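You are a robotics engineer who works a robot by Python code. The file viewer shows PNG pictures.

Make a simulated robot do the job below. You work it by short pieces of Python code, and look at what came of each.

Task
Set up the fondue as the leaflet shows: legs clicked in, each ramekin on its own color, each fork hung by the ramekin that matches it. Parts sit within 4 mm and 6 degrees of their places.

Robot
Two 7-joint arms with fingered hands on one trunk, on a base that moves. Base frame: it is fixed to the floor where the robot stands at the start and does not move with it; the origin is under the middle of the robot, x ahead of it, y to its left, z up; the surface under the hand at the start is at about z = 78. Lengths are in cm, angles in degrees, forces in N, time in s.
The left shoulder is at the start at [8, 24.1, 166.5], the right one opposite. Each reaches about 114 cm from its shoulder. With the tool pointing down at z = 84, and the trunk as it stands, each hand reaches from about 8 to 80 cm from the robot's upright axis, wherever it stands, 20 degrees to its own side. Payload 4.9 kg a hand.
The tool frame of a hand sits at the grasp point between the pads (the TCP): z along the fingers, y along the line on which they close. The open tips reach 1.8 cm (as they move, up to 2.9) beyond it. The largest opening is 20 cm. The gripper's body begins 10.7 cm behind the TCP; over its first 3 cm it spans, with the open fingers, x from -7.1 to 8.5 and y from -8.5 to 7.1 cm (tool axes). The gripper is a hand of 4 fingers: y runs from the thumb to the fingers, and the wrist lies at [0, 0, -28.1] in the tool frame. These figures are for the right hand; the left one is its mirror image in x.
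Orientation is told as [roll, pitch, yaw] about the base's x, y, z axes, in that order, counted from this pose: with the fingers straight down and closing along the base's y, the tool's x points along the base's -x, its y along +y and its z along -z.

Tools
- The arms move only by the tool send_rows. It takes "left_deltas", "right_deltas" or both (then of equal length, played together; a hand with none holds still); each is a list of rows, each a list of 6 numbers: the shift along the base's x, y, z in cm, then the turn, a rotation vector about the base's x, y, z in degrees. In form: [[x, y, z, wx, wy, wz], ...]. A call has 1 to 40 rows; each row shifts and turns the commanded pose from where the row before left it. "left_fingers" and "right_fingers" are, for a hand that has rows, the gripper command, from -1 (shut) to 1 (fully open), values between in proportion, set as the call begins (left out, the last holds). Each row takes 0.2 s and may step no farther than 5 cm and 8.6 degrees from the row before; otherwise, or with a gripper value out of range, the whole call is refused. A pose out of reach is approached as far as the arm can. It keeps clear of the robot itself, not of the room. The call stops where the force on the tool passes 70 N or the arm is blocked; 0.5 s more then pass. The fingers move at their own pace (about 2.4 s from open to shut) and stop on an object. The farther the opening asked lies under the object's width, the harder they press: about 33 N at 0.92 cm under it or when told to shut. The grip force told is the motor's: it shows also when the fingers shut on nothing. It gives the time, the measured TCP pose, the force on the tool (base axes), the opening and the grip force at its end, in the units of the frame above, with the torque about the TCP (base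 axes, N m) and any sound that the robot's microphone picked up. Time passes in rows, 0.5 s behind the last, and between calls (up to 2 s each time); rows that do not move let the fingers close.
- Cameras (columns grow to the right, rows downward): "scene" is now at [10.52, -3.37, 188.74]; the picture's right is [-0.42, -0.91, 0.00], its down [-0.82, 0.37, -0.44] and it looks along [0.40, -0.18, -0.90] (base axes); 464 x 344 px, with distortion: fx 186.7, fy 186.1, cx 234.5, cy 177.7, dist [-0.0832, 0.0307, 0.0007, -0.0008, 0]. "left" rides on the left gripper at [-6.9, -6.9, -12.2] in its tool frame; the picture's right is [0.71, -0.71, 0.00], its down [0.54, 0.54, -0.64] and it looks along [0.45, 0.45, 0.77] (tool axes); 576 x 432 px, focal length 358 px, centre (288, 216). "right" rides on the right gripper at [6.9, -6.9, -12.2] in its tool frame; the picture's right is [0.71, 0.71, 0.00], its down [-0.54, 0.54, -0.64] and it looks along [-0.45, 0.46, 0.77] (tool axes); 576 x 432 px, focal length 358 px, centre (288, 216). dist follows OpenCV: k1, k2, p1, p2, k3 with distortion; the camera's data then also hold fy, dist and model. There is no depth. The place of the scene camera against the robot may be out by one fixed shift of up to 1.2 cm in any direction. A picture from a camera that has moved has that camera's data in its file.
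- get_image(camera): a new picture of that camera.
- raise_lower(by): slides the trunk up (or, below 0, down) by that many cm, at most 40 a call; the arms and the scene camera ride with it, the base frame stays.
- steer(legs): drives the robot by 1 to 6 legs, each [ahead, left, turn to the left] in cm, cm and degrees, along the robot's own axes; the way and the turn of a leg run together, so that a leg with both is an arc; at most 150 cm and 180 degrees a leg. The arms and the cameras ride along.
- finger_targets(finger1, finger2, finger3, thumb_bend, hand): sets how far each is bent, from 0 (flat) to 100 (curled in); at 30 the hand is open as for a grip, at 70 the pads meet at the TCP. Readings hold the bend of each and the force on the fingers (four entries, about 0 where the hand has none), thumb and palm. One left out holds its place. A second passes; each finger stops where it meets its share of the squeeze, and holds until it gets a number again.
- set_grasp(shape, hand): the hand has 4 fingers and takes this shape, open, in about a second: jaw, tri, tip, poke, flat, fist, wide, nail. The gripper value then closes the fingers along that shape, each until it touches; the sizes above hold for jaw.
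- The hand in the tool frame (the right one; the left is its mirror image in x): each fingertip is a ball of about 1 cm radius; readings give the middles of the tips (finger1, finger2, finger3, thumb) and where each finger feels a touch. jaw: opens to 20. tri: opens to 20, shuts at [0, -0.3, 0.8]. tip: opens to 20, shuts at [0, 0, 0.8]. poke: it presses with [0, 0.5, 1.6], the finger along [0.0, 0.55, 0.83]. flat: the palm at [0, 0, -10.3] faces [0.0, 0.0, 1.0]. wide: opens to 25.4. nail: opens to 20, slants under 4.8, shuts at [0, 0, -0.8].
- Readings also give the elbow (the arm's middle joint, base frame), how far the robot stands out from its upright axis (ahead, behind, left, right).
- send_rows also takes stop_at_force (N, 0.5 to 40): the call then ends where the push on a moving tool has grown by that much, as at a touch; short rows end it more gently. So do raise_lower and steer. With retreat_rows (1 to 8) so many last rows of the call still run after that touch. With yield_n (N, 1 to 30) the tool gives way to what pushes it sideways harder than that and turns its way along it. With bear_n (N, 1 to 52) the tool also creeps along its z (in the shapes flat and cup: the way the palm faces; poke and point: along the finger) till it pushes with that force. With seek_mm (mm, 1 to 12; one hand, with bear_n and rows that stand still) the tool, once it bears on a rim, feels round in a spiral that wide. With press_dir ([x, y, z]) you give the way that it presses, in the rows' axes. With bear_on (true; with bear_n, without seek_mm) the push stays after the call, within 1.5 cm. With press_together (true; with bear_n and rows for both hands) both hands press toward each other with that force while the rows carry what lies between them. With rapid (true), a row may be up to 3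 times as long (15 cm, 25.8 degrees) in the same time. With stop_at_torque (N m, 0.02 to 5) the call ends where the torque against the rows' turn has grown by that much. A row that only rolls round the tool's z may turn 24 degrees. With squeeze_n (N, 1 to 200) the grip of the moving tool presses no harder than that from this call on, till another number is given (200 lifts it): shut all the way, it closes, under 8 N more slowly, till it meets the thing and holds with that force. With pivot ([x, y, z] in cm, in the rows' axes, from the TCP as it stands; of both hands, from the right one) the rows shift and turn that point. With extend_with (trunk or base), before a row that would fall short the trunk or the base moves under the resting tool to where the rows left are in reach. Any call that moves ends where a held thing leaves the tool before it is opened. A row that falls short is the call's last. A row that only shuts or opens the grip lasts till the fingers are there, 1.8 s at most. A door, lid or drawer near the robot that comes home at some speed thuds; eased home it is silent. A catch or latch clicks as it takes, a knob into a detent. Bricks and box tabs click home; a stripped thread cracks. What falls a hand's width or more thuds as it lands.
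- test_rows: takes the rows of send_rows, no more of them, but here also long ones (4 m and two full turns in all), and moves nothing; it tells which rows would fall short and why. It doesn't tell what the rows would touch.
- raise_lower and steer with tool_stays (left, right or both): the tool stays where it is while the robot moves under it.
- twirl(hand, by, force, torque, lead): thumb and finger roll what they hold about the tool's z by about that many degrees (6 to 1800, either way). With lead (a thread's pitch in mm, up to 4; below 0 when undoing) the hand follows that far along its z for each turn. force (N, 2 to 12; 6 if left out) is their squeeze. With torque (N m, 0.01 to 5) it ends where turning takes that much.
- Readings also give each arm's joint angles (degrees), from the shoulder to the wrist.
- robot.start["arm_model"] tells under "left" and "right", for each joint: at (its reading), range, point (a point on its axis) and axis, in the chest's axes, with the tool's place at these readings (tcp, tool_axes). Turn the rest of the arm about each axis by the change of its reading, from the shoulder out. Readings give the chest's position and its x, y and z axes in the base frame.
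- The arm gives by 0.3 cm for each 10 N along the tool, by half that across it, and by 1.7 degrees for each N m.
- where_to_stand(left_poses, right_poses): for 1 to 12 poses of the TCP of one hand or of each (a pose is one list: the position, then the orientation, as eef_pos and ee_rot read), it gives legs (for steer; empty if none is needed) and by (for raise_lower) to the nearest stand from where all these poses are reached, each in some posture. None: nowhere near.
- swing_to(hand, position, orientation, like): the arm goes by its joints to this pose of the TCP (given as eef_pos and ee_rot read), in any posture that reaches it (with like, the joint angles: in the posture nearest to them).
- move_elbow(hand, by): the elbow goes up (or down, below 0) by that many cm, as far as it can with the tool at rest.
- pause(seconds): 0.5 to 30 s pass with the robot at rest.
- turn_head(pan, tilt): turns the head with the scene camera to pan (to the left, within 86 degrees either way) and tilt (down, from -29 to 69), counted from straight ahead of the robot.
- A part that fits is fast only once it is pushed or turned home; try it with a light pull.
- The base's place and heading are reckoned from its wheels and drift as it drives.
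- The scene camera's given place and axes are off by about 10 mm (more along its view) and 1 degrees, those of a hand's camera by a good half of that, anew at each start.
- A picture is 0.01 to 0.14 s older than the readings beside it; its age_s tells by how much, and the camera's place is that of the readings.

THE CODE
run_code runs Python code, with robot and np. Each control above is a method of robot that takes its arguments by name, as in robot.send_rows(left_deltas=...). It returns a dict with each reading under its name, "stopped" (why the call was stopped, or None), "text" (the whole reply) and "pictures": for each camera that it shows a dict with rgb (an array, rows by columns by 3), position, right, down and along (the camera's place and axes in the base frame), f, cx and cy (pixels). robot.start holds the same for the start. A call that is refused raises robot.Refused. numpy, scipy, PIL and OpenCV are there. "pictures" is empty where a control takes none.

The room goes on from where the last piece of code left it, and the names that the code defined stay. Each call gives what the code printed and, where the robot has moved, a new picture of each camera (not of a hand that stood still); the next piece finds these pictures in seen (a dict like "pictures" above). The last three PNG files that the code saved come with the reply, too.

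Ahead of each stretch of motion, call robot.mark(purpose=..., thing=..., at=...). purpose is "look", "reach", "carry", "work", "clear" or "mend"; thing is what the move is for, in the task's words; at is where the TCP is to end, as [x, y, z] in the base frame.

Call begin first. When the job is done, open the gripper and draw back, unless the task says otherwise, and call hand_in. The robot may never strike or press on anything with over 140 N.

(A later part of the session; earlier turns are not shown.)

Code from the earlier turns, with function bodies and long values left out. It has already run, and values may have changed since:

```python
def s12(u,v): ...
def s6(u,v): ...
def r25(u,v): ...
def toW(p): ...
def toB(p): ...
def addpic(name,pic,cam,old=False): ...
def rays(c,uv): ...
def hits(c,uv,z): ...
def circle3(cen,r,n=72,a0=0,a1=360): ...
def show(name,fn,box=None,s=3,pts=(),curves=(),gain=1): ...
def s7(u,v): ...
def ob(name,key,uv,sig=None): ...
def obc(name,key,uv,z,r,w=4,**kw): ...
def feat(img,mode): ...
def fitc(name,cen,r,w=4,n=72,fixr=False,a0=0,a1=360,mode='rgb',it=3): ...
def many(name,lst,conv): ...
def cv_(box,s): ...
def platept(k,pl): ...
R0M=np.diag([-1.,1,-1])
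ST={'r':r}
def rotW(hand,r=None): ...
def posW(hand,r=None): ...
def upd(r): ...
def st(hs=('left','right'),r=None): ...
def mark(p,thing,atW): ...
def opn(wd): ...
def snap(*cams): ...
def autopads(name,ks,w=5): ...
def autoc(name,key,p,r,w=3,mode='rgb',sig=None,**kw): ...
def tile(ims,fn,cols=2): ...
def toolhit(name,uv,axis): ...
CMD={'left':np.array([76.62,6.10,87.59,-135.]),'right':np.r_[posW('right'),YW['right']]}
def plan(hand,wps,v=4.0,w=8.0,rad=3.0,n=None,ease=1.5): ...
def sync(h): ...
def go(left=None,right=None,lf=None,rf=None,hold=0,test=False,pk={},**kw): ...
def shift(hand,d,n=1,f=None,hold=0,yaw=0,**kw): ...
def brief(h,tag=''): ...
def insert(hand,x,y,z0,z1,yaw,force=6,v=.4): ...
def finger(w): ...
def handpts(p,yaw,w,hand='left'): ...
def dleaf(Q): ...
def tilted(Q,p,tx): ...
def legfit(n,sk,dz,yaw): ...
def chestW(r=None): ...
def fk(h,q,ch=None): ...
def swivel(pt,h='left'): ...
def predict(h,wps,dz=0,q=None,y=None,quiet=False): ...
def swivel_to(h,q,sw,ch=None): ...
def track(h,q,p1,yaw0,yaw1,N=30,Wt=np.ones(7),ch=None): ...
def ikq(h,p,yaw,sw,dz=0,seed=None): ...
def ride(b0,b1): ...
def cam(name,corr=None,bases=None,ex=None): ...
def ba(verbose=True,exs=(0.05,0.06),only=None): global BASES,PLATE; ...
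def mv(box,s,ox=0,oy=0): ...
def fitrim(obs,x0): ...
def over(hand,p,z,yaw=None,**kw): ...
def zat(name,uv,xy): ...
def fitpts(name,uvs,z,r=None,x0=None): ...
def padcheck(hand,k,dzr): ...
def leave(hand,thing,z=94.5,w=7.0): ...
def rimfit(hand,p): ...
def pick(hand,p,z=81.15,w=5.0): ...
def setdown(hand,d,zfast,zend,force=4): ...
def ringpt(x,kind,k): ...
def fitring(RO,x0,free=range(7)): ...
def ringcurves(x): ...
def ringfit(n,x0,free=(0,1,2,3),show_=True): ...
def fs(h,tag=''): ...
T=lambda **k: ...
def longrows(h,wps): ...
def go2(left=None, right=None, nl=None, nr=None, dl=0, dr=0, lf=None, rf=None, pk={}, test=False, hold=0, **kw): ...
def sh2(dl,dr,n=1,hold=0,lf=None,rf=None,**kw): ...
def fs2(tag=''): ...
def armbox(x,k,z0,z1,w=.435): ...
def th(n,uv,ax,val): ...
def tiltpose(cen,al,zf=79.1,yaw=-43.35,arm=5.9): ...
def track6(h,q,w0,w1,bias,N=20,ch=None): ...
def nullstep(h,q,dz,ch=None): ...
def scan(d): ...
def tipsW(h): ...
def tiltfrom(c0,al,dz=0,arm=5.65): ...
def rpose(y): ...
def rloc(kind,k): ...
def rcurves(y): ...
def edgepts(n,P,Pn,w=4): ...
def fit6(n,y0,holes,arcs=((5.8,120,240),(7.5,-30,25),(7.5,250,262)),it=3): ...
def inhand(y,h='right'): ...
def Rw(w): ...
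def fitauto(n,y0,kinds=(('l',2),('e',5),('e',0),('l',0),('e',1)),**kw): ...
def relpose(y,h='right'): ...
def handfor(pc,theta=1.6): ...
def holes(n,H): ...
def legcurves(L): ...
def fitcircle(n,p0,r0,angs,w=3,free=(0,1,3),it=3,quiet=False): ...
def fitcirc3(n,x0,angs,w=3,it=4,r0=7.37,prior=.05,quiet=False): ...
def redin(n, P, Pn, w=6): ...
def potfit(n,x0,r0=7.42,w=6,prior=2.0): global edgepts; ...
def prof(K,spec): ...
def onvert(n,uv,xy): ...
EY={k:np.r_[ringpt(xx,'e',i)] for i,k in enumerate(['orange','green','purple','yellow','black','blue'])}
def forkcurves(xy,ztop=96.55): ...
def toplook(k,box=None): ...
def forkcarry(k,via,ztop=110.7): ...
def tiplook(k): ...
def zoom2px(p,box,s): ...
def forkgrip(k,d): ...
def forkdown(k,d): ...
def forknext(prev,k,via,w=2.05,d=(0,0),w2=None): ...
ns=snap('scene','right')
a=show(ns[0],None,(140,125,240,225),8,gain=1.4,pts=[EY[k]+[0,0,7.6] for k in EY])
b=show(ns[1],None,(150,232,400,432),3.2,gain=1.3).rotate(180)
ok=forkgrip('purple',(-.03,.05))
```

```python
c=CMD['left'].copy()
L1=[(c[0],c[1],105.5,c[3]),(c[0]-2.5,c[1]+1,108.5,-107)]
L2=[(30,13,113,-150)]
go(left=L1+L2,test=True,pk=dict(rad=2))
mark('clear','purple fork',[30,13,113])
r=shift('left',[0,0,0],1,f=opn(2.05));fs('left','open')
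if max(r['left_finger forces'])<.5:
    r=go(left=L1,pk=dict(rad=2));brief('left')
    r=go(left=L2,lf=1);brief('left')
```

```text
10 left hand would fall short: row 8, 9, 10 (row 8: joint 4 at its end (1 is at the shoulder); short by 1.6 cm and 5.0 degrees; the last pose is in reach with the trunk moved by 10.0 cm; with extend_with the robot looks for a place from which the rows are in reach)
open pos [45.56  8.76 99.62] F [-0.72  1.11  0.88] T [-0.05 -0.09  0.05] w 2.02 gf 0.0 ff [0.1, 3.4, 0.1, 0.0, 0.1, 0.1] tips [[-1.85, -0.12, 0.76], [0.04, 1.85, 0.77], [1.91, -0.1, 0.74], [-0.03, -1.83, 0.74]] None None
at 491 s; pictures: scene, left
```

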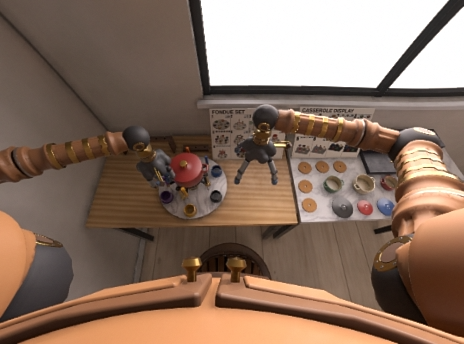

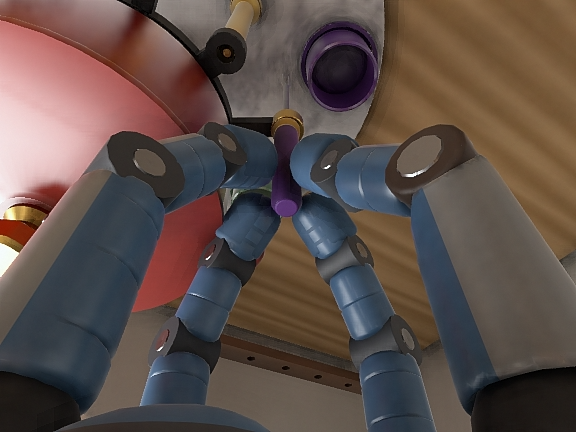

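```python
print(ST['r'].get('left_touch'))
t=ST['r'].get('left_touch')
M=rotW('left')@R0M;P=posW('left')
for x in t:
    if x is not None and len(x)==3: q=P+M@np.array(x);print(q,np.hypot(q[0]-51.19,q[1]+.18))
ns=snap('left','right')
ims=[show(n,None,(0,0,320,320),2.4,gain=1.2) for n in ('L133',ns[0])]+[show(n,None,(190,340,370,432),4.26,gain=1.2).rotate(180) for n in ('R131',ns[1])]
tile(ims,'a.png')
```

```text
[None, [-0.5, 4.13, -0.06], None, None]
[49.47  7.31 99.66] 7.69065403120701
pics ['L134', 'R134']
at 491 s; pictures: a.png
```

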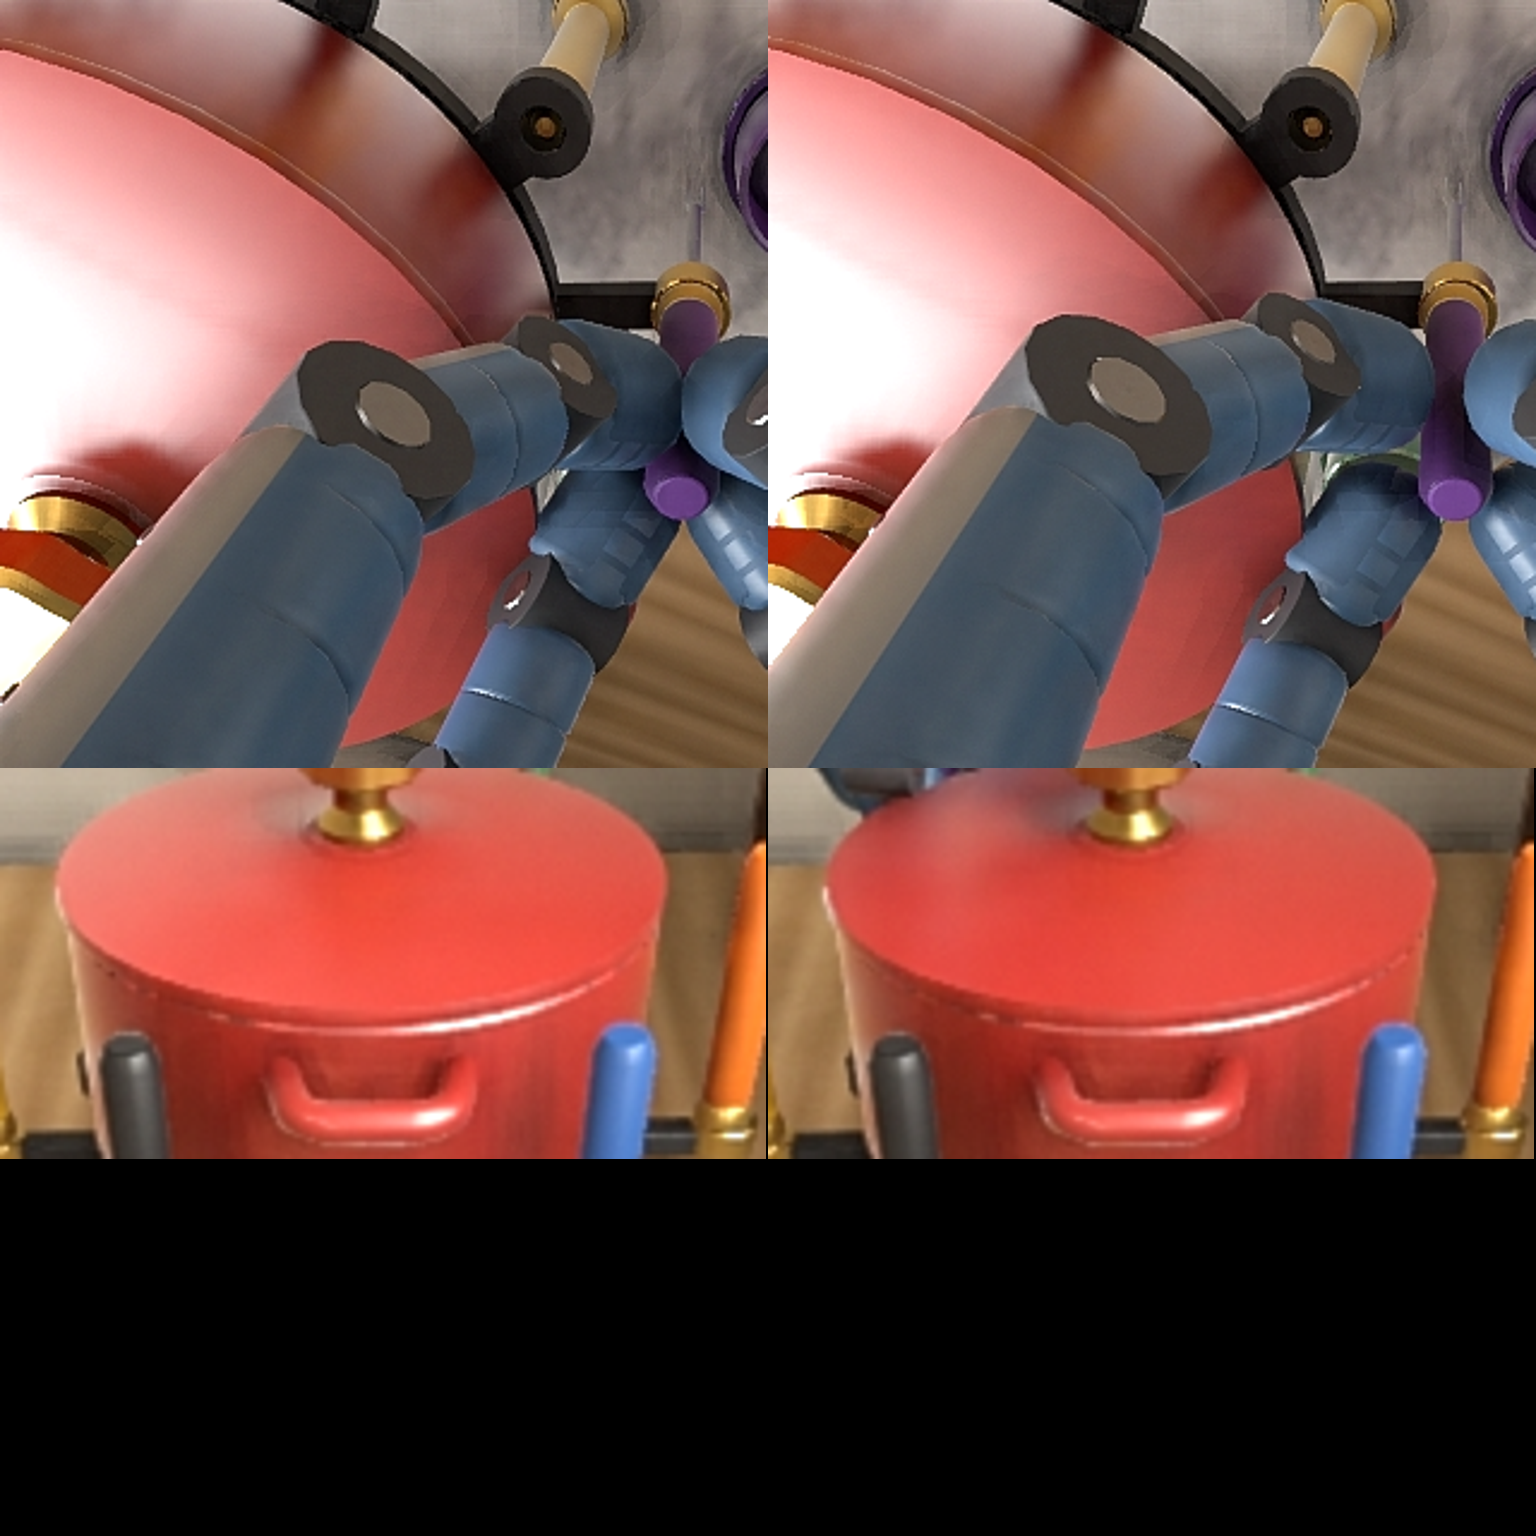

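```python
c=CMD['left'].copy()
L1=[(c[0]-.1,c[1]+.17,c[2]+.5,c[3]),(c[0]-.15,c[1]+.25,104.5,c[3]),(c[0]-1.5,c[1]+3,107.5,-110)]
for L2 in ([(38,22,112,-175)],[(40,22,111,-175)]):
    t=robot.test_rows(left_deltas=plan('left',L1+L2,rad=1))['text'].split('\n')[0];print(t)
    if 'every row' in t: break
if 'every row' in t:
    mark('clear','purple fork',L2[0])
    r=go(left=L1,pk=dict(v=2.2,rad=1.5));brief('left');print(r['left_finger forces'])
    r=go(left=L2,lf=1,hold=2);brief('left')
```

```text
every row is in reach
 t 492.1 [ 44.16  11.79 107.53] F [0.47 0.79 0.2 ] w 2.03 elbowY 44.3  []
[0.0, 0.1, 0.0, 0.0, 0.1, 0.1]
 t 494.7 [ 38.09  21.99 112.08] F [-0.04 -0.78 -0.9 ] w 20.01 elbowY 47.4  ['left_mean force: [0.48, -0.01, 0.02]']
at 495 s; pictures: scene, left
```

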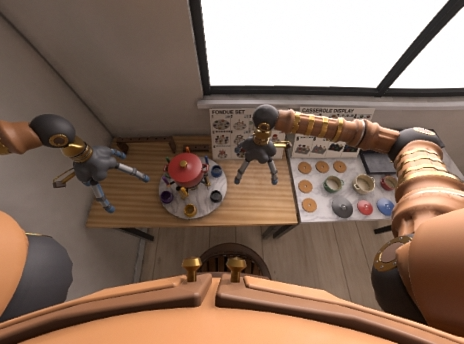

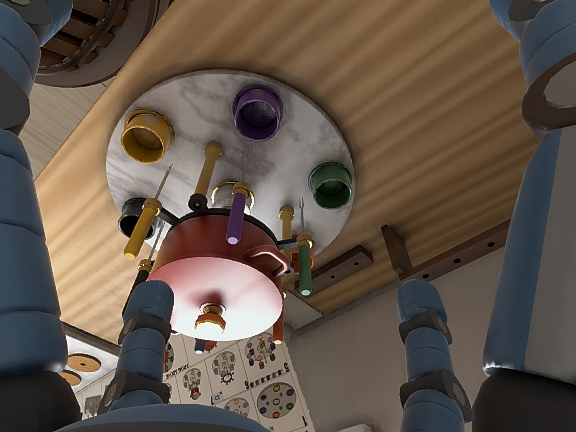

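```python
ns=snap('left','right','scene')
cv=[circle3(EY[k]+[0,0,7.6],.45,16) for k in EY]+[circle3([51.19,-.18,99.85],7.8,60)]
a=show(ns[0],None,(90,55,380,365),3.2,gain=1.35,curves=cv).rotate(180)
b=show(ns[1],None,(130,150,420,432),3.2,gain=1.3,curves=cv).rotate(180)
tile([a,b],'a.png')
show(ns[2],'b.png',(140,95,310,230),7,gain=1.4)
print(ST['r']['text'][:1500])
```

```text
pics ['L135', 'R135', 'S135']
t: 494.7
left_eef_pos: [65.24, -5.39, 112.08]
left_ee_rot: [0.0, 0.1, 137.8]
left_contact_force: [-0.6, -0.5, -0.9]
left_mean force: [0.48, -0.01, 0.02]
left_torque: [-0.02, -0.01, 0.02]
left_gripper_width: 20.01
left_grip_force: 0.1
left_shape: jaw
left_bend: [30.0, 30.0, 30.0, 30.0]
left_finger forces: [0.0, 0.0, 0.1, 0.1, 0.1, 0.1]
left_fingertips: [[-11.05, 0.06, 0.72], [0.04, 10.84, 0.81], [10.97, 0.0, 0.78], [-0.01, -10.99, 0.76]]
left_joint angles: [89.4, 98.3, -114.4, 137.1, 77.0, -67.3, -36.5]
left_elbow: [64.37, 32.79, 157.09]
right_eef_pos: [33.94, -51.07, 104.09]
right_ee_rot: [0.4, 0.3, -2.4]
right_contact_force: [-0.5, 0.0, 0.3]
right_mean force: [0.11, -0.23, 0.08]
right_torque: [0.0, 0.03, 0.01]
right_gripper_width: 20.03
right_grip_force: 0.1
right_shape: jaw
right_bend: [30.0, 30.0, 30.0, 30.0]
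right_finger forces: [0.1, 0.0, 0.0, 0.1, 0.0, 0.0]
right_fingertips: [[10.89, -0.03, 0.82], [-0.04, 11.0, 0.79], [-11.02, -0.04, 0.79], [-0.03, -11.03, 0.77]]
right_joint angles: [44.9, 69.2, -104.7, 119.4, 65.0, -88.0, -57.1]
right_elbow: [-3.87, -68.99, 135.36]
left joints allow a turn about the tool's z of: [140.0, -220.0]
trunk travel left (down, up): [-54.0, 30.0]
robot x, y, heading: [5.91, -5.28, -47.0]
stands out: [62.2, 30.0, 77.2, 57.8]
chest position: [6.26, -5.2, 152.23]
chest axes: [[0.6812, -0.7321, -0.0034], [0.7321, 0.6812, -0.0012], [0.0032, -0.0016, 1.0]]
head pan, tilt: [0.0, 63.5]
stops so far: 6, the hardest at 130 N
at 495 s; pictures: a.png, b.png
```

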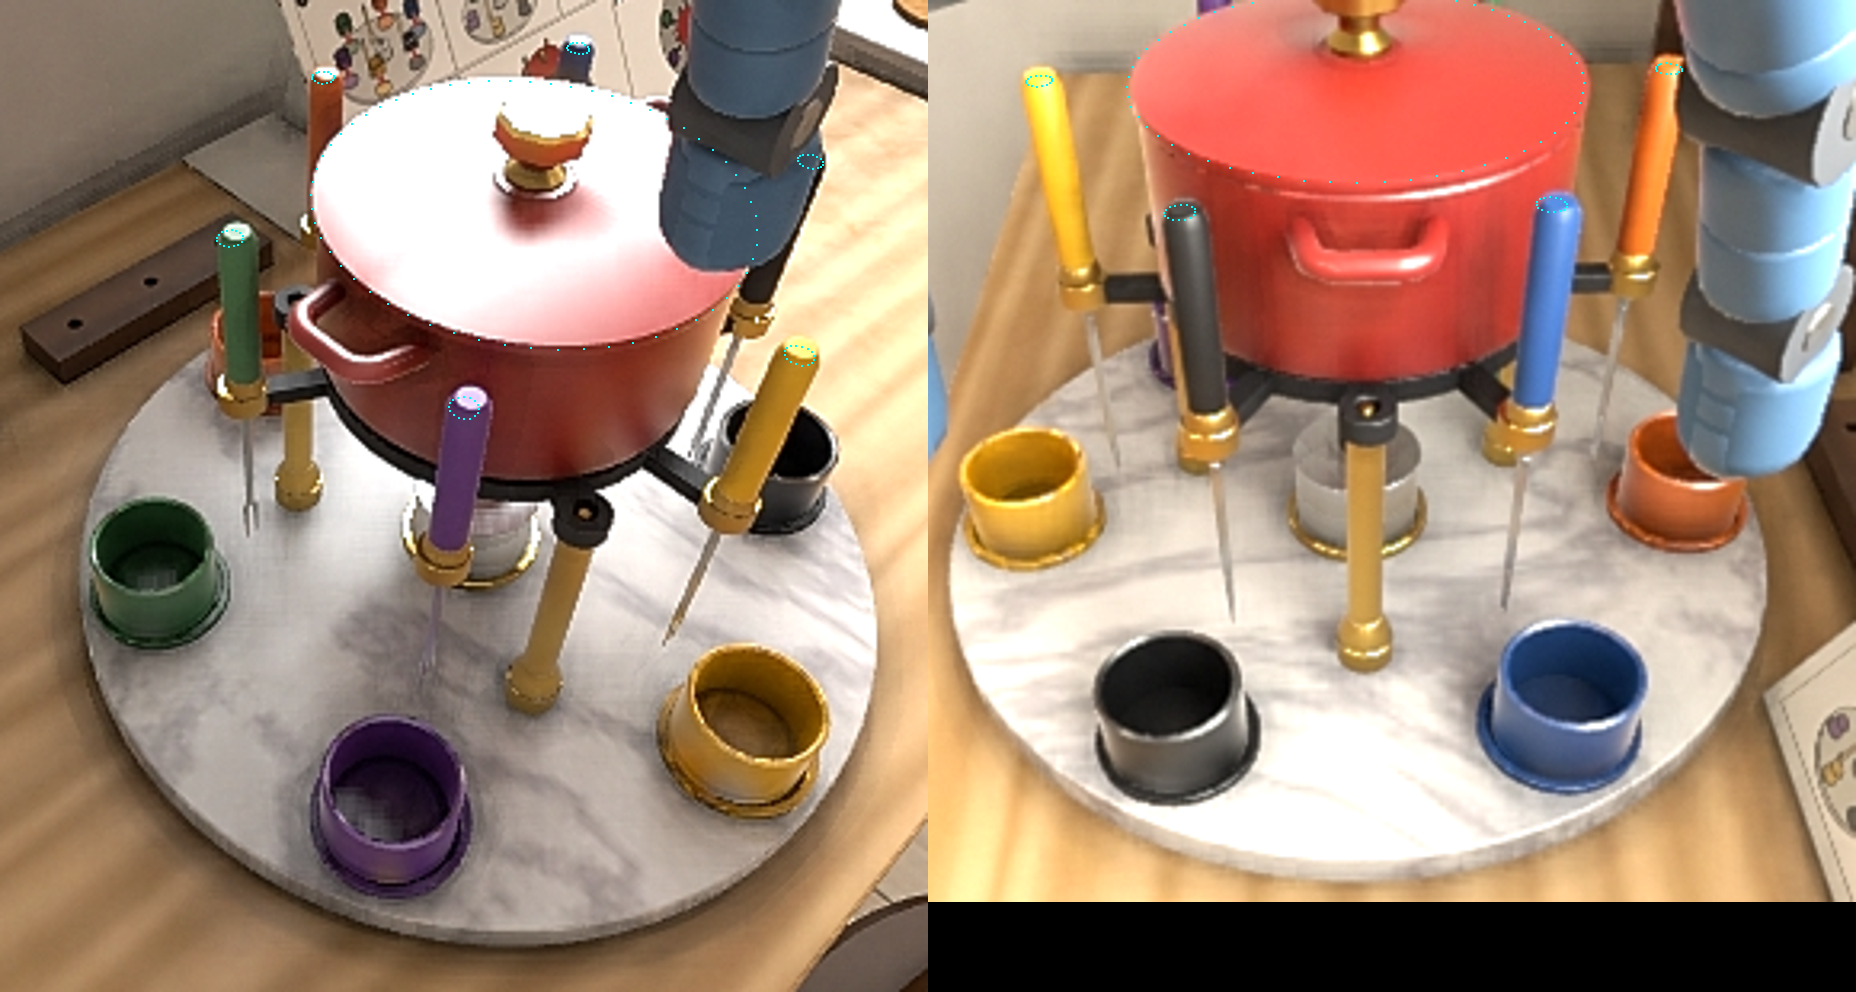

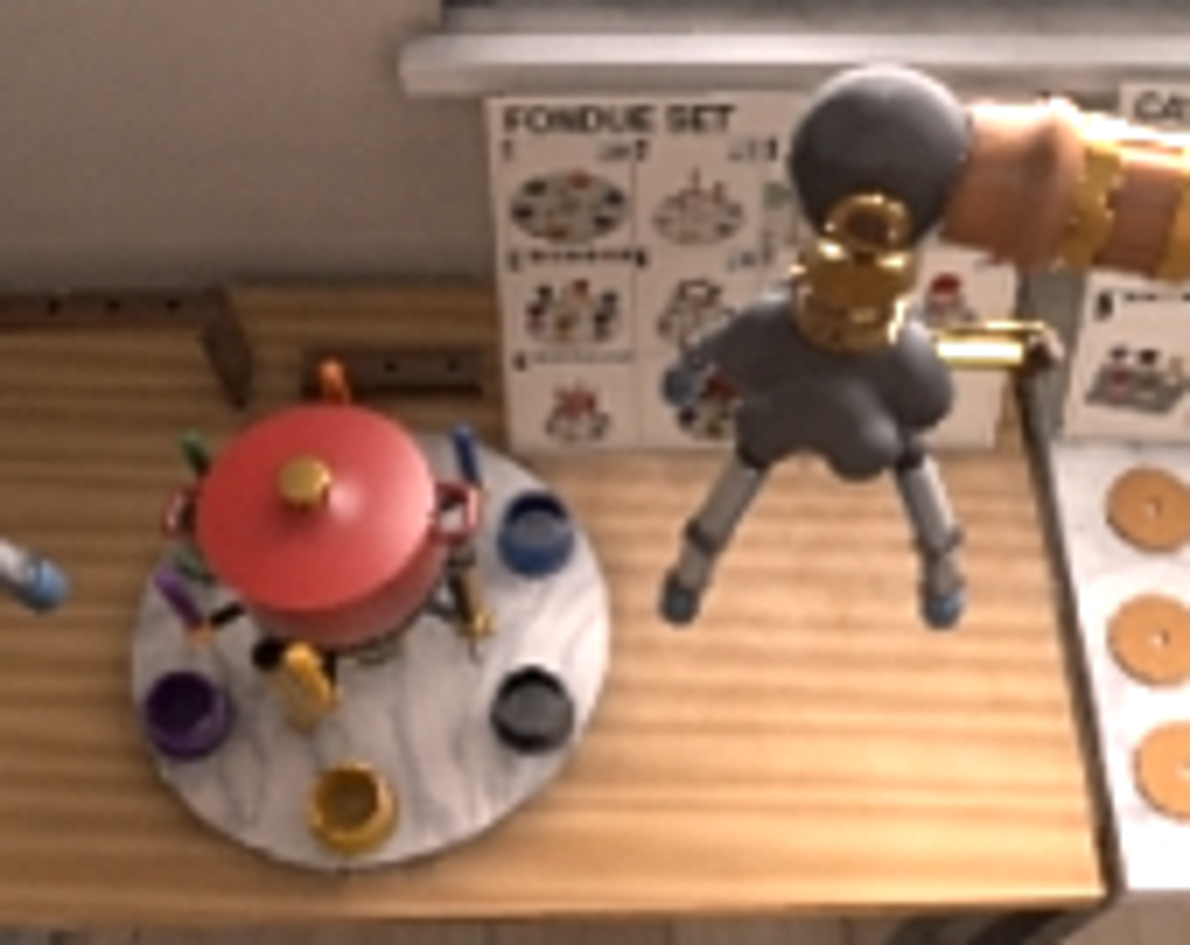

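Request:
hand_in()

```text
Handed in.
```

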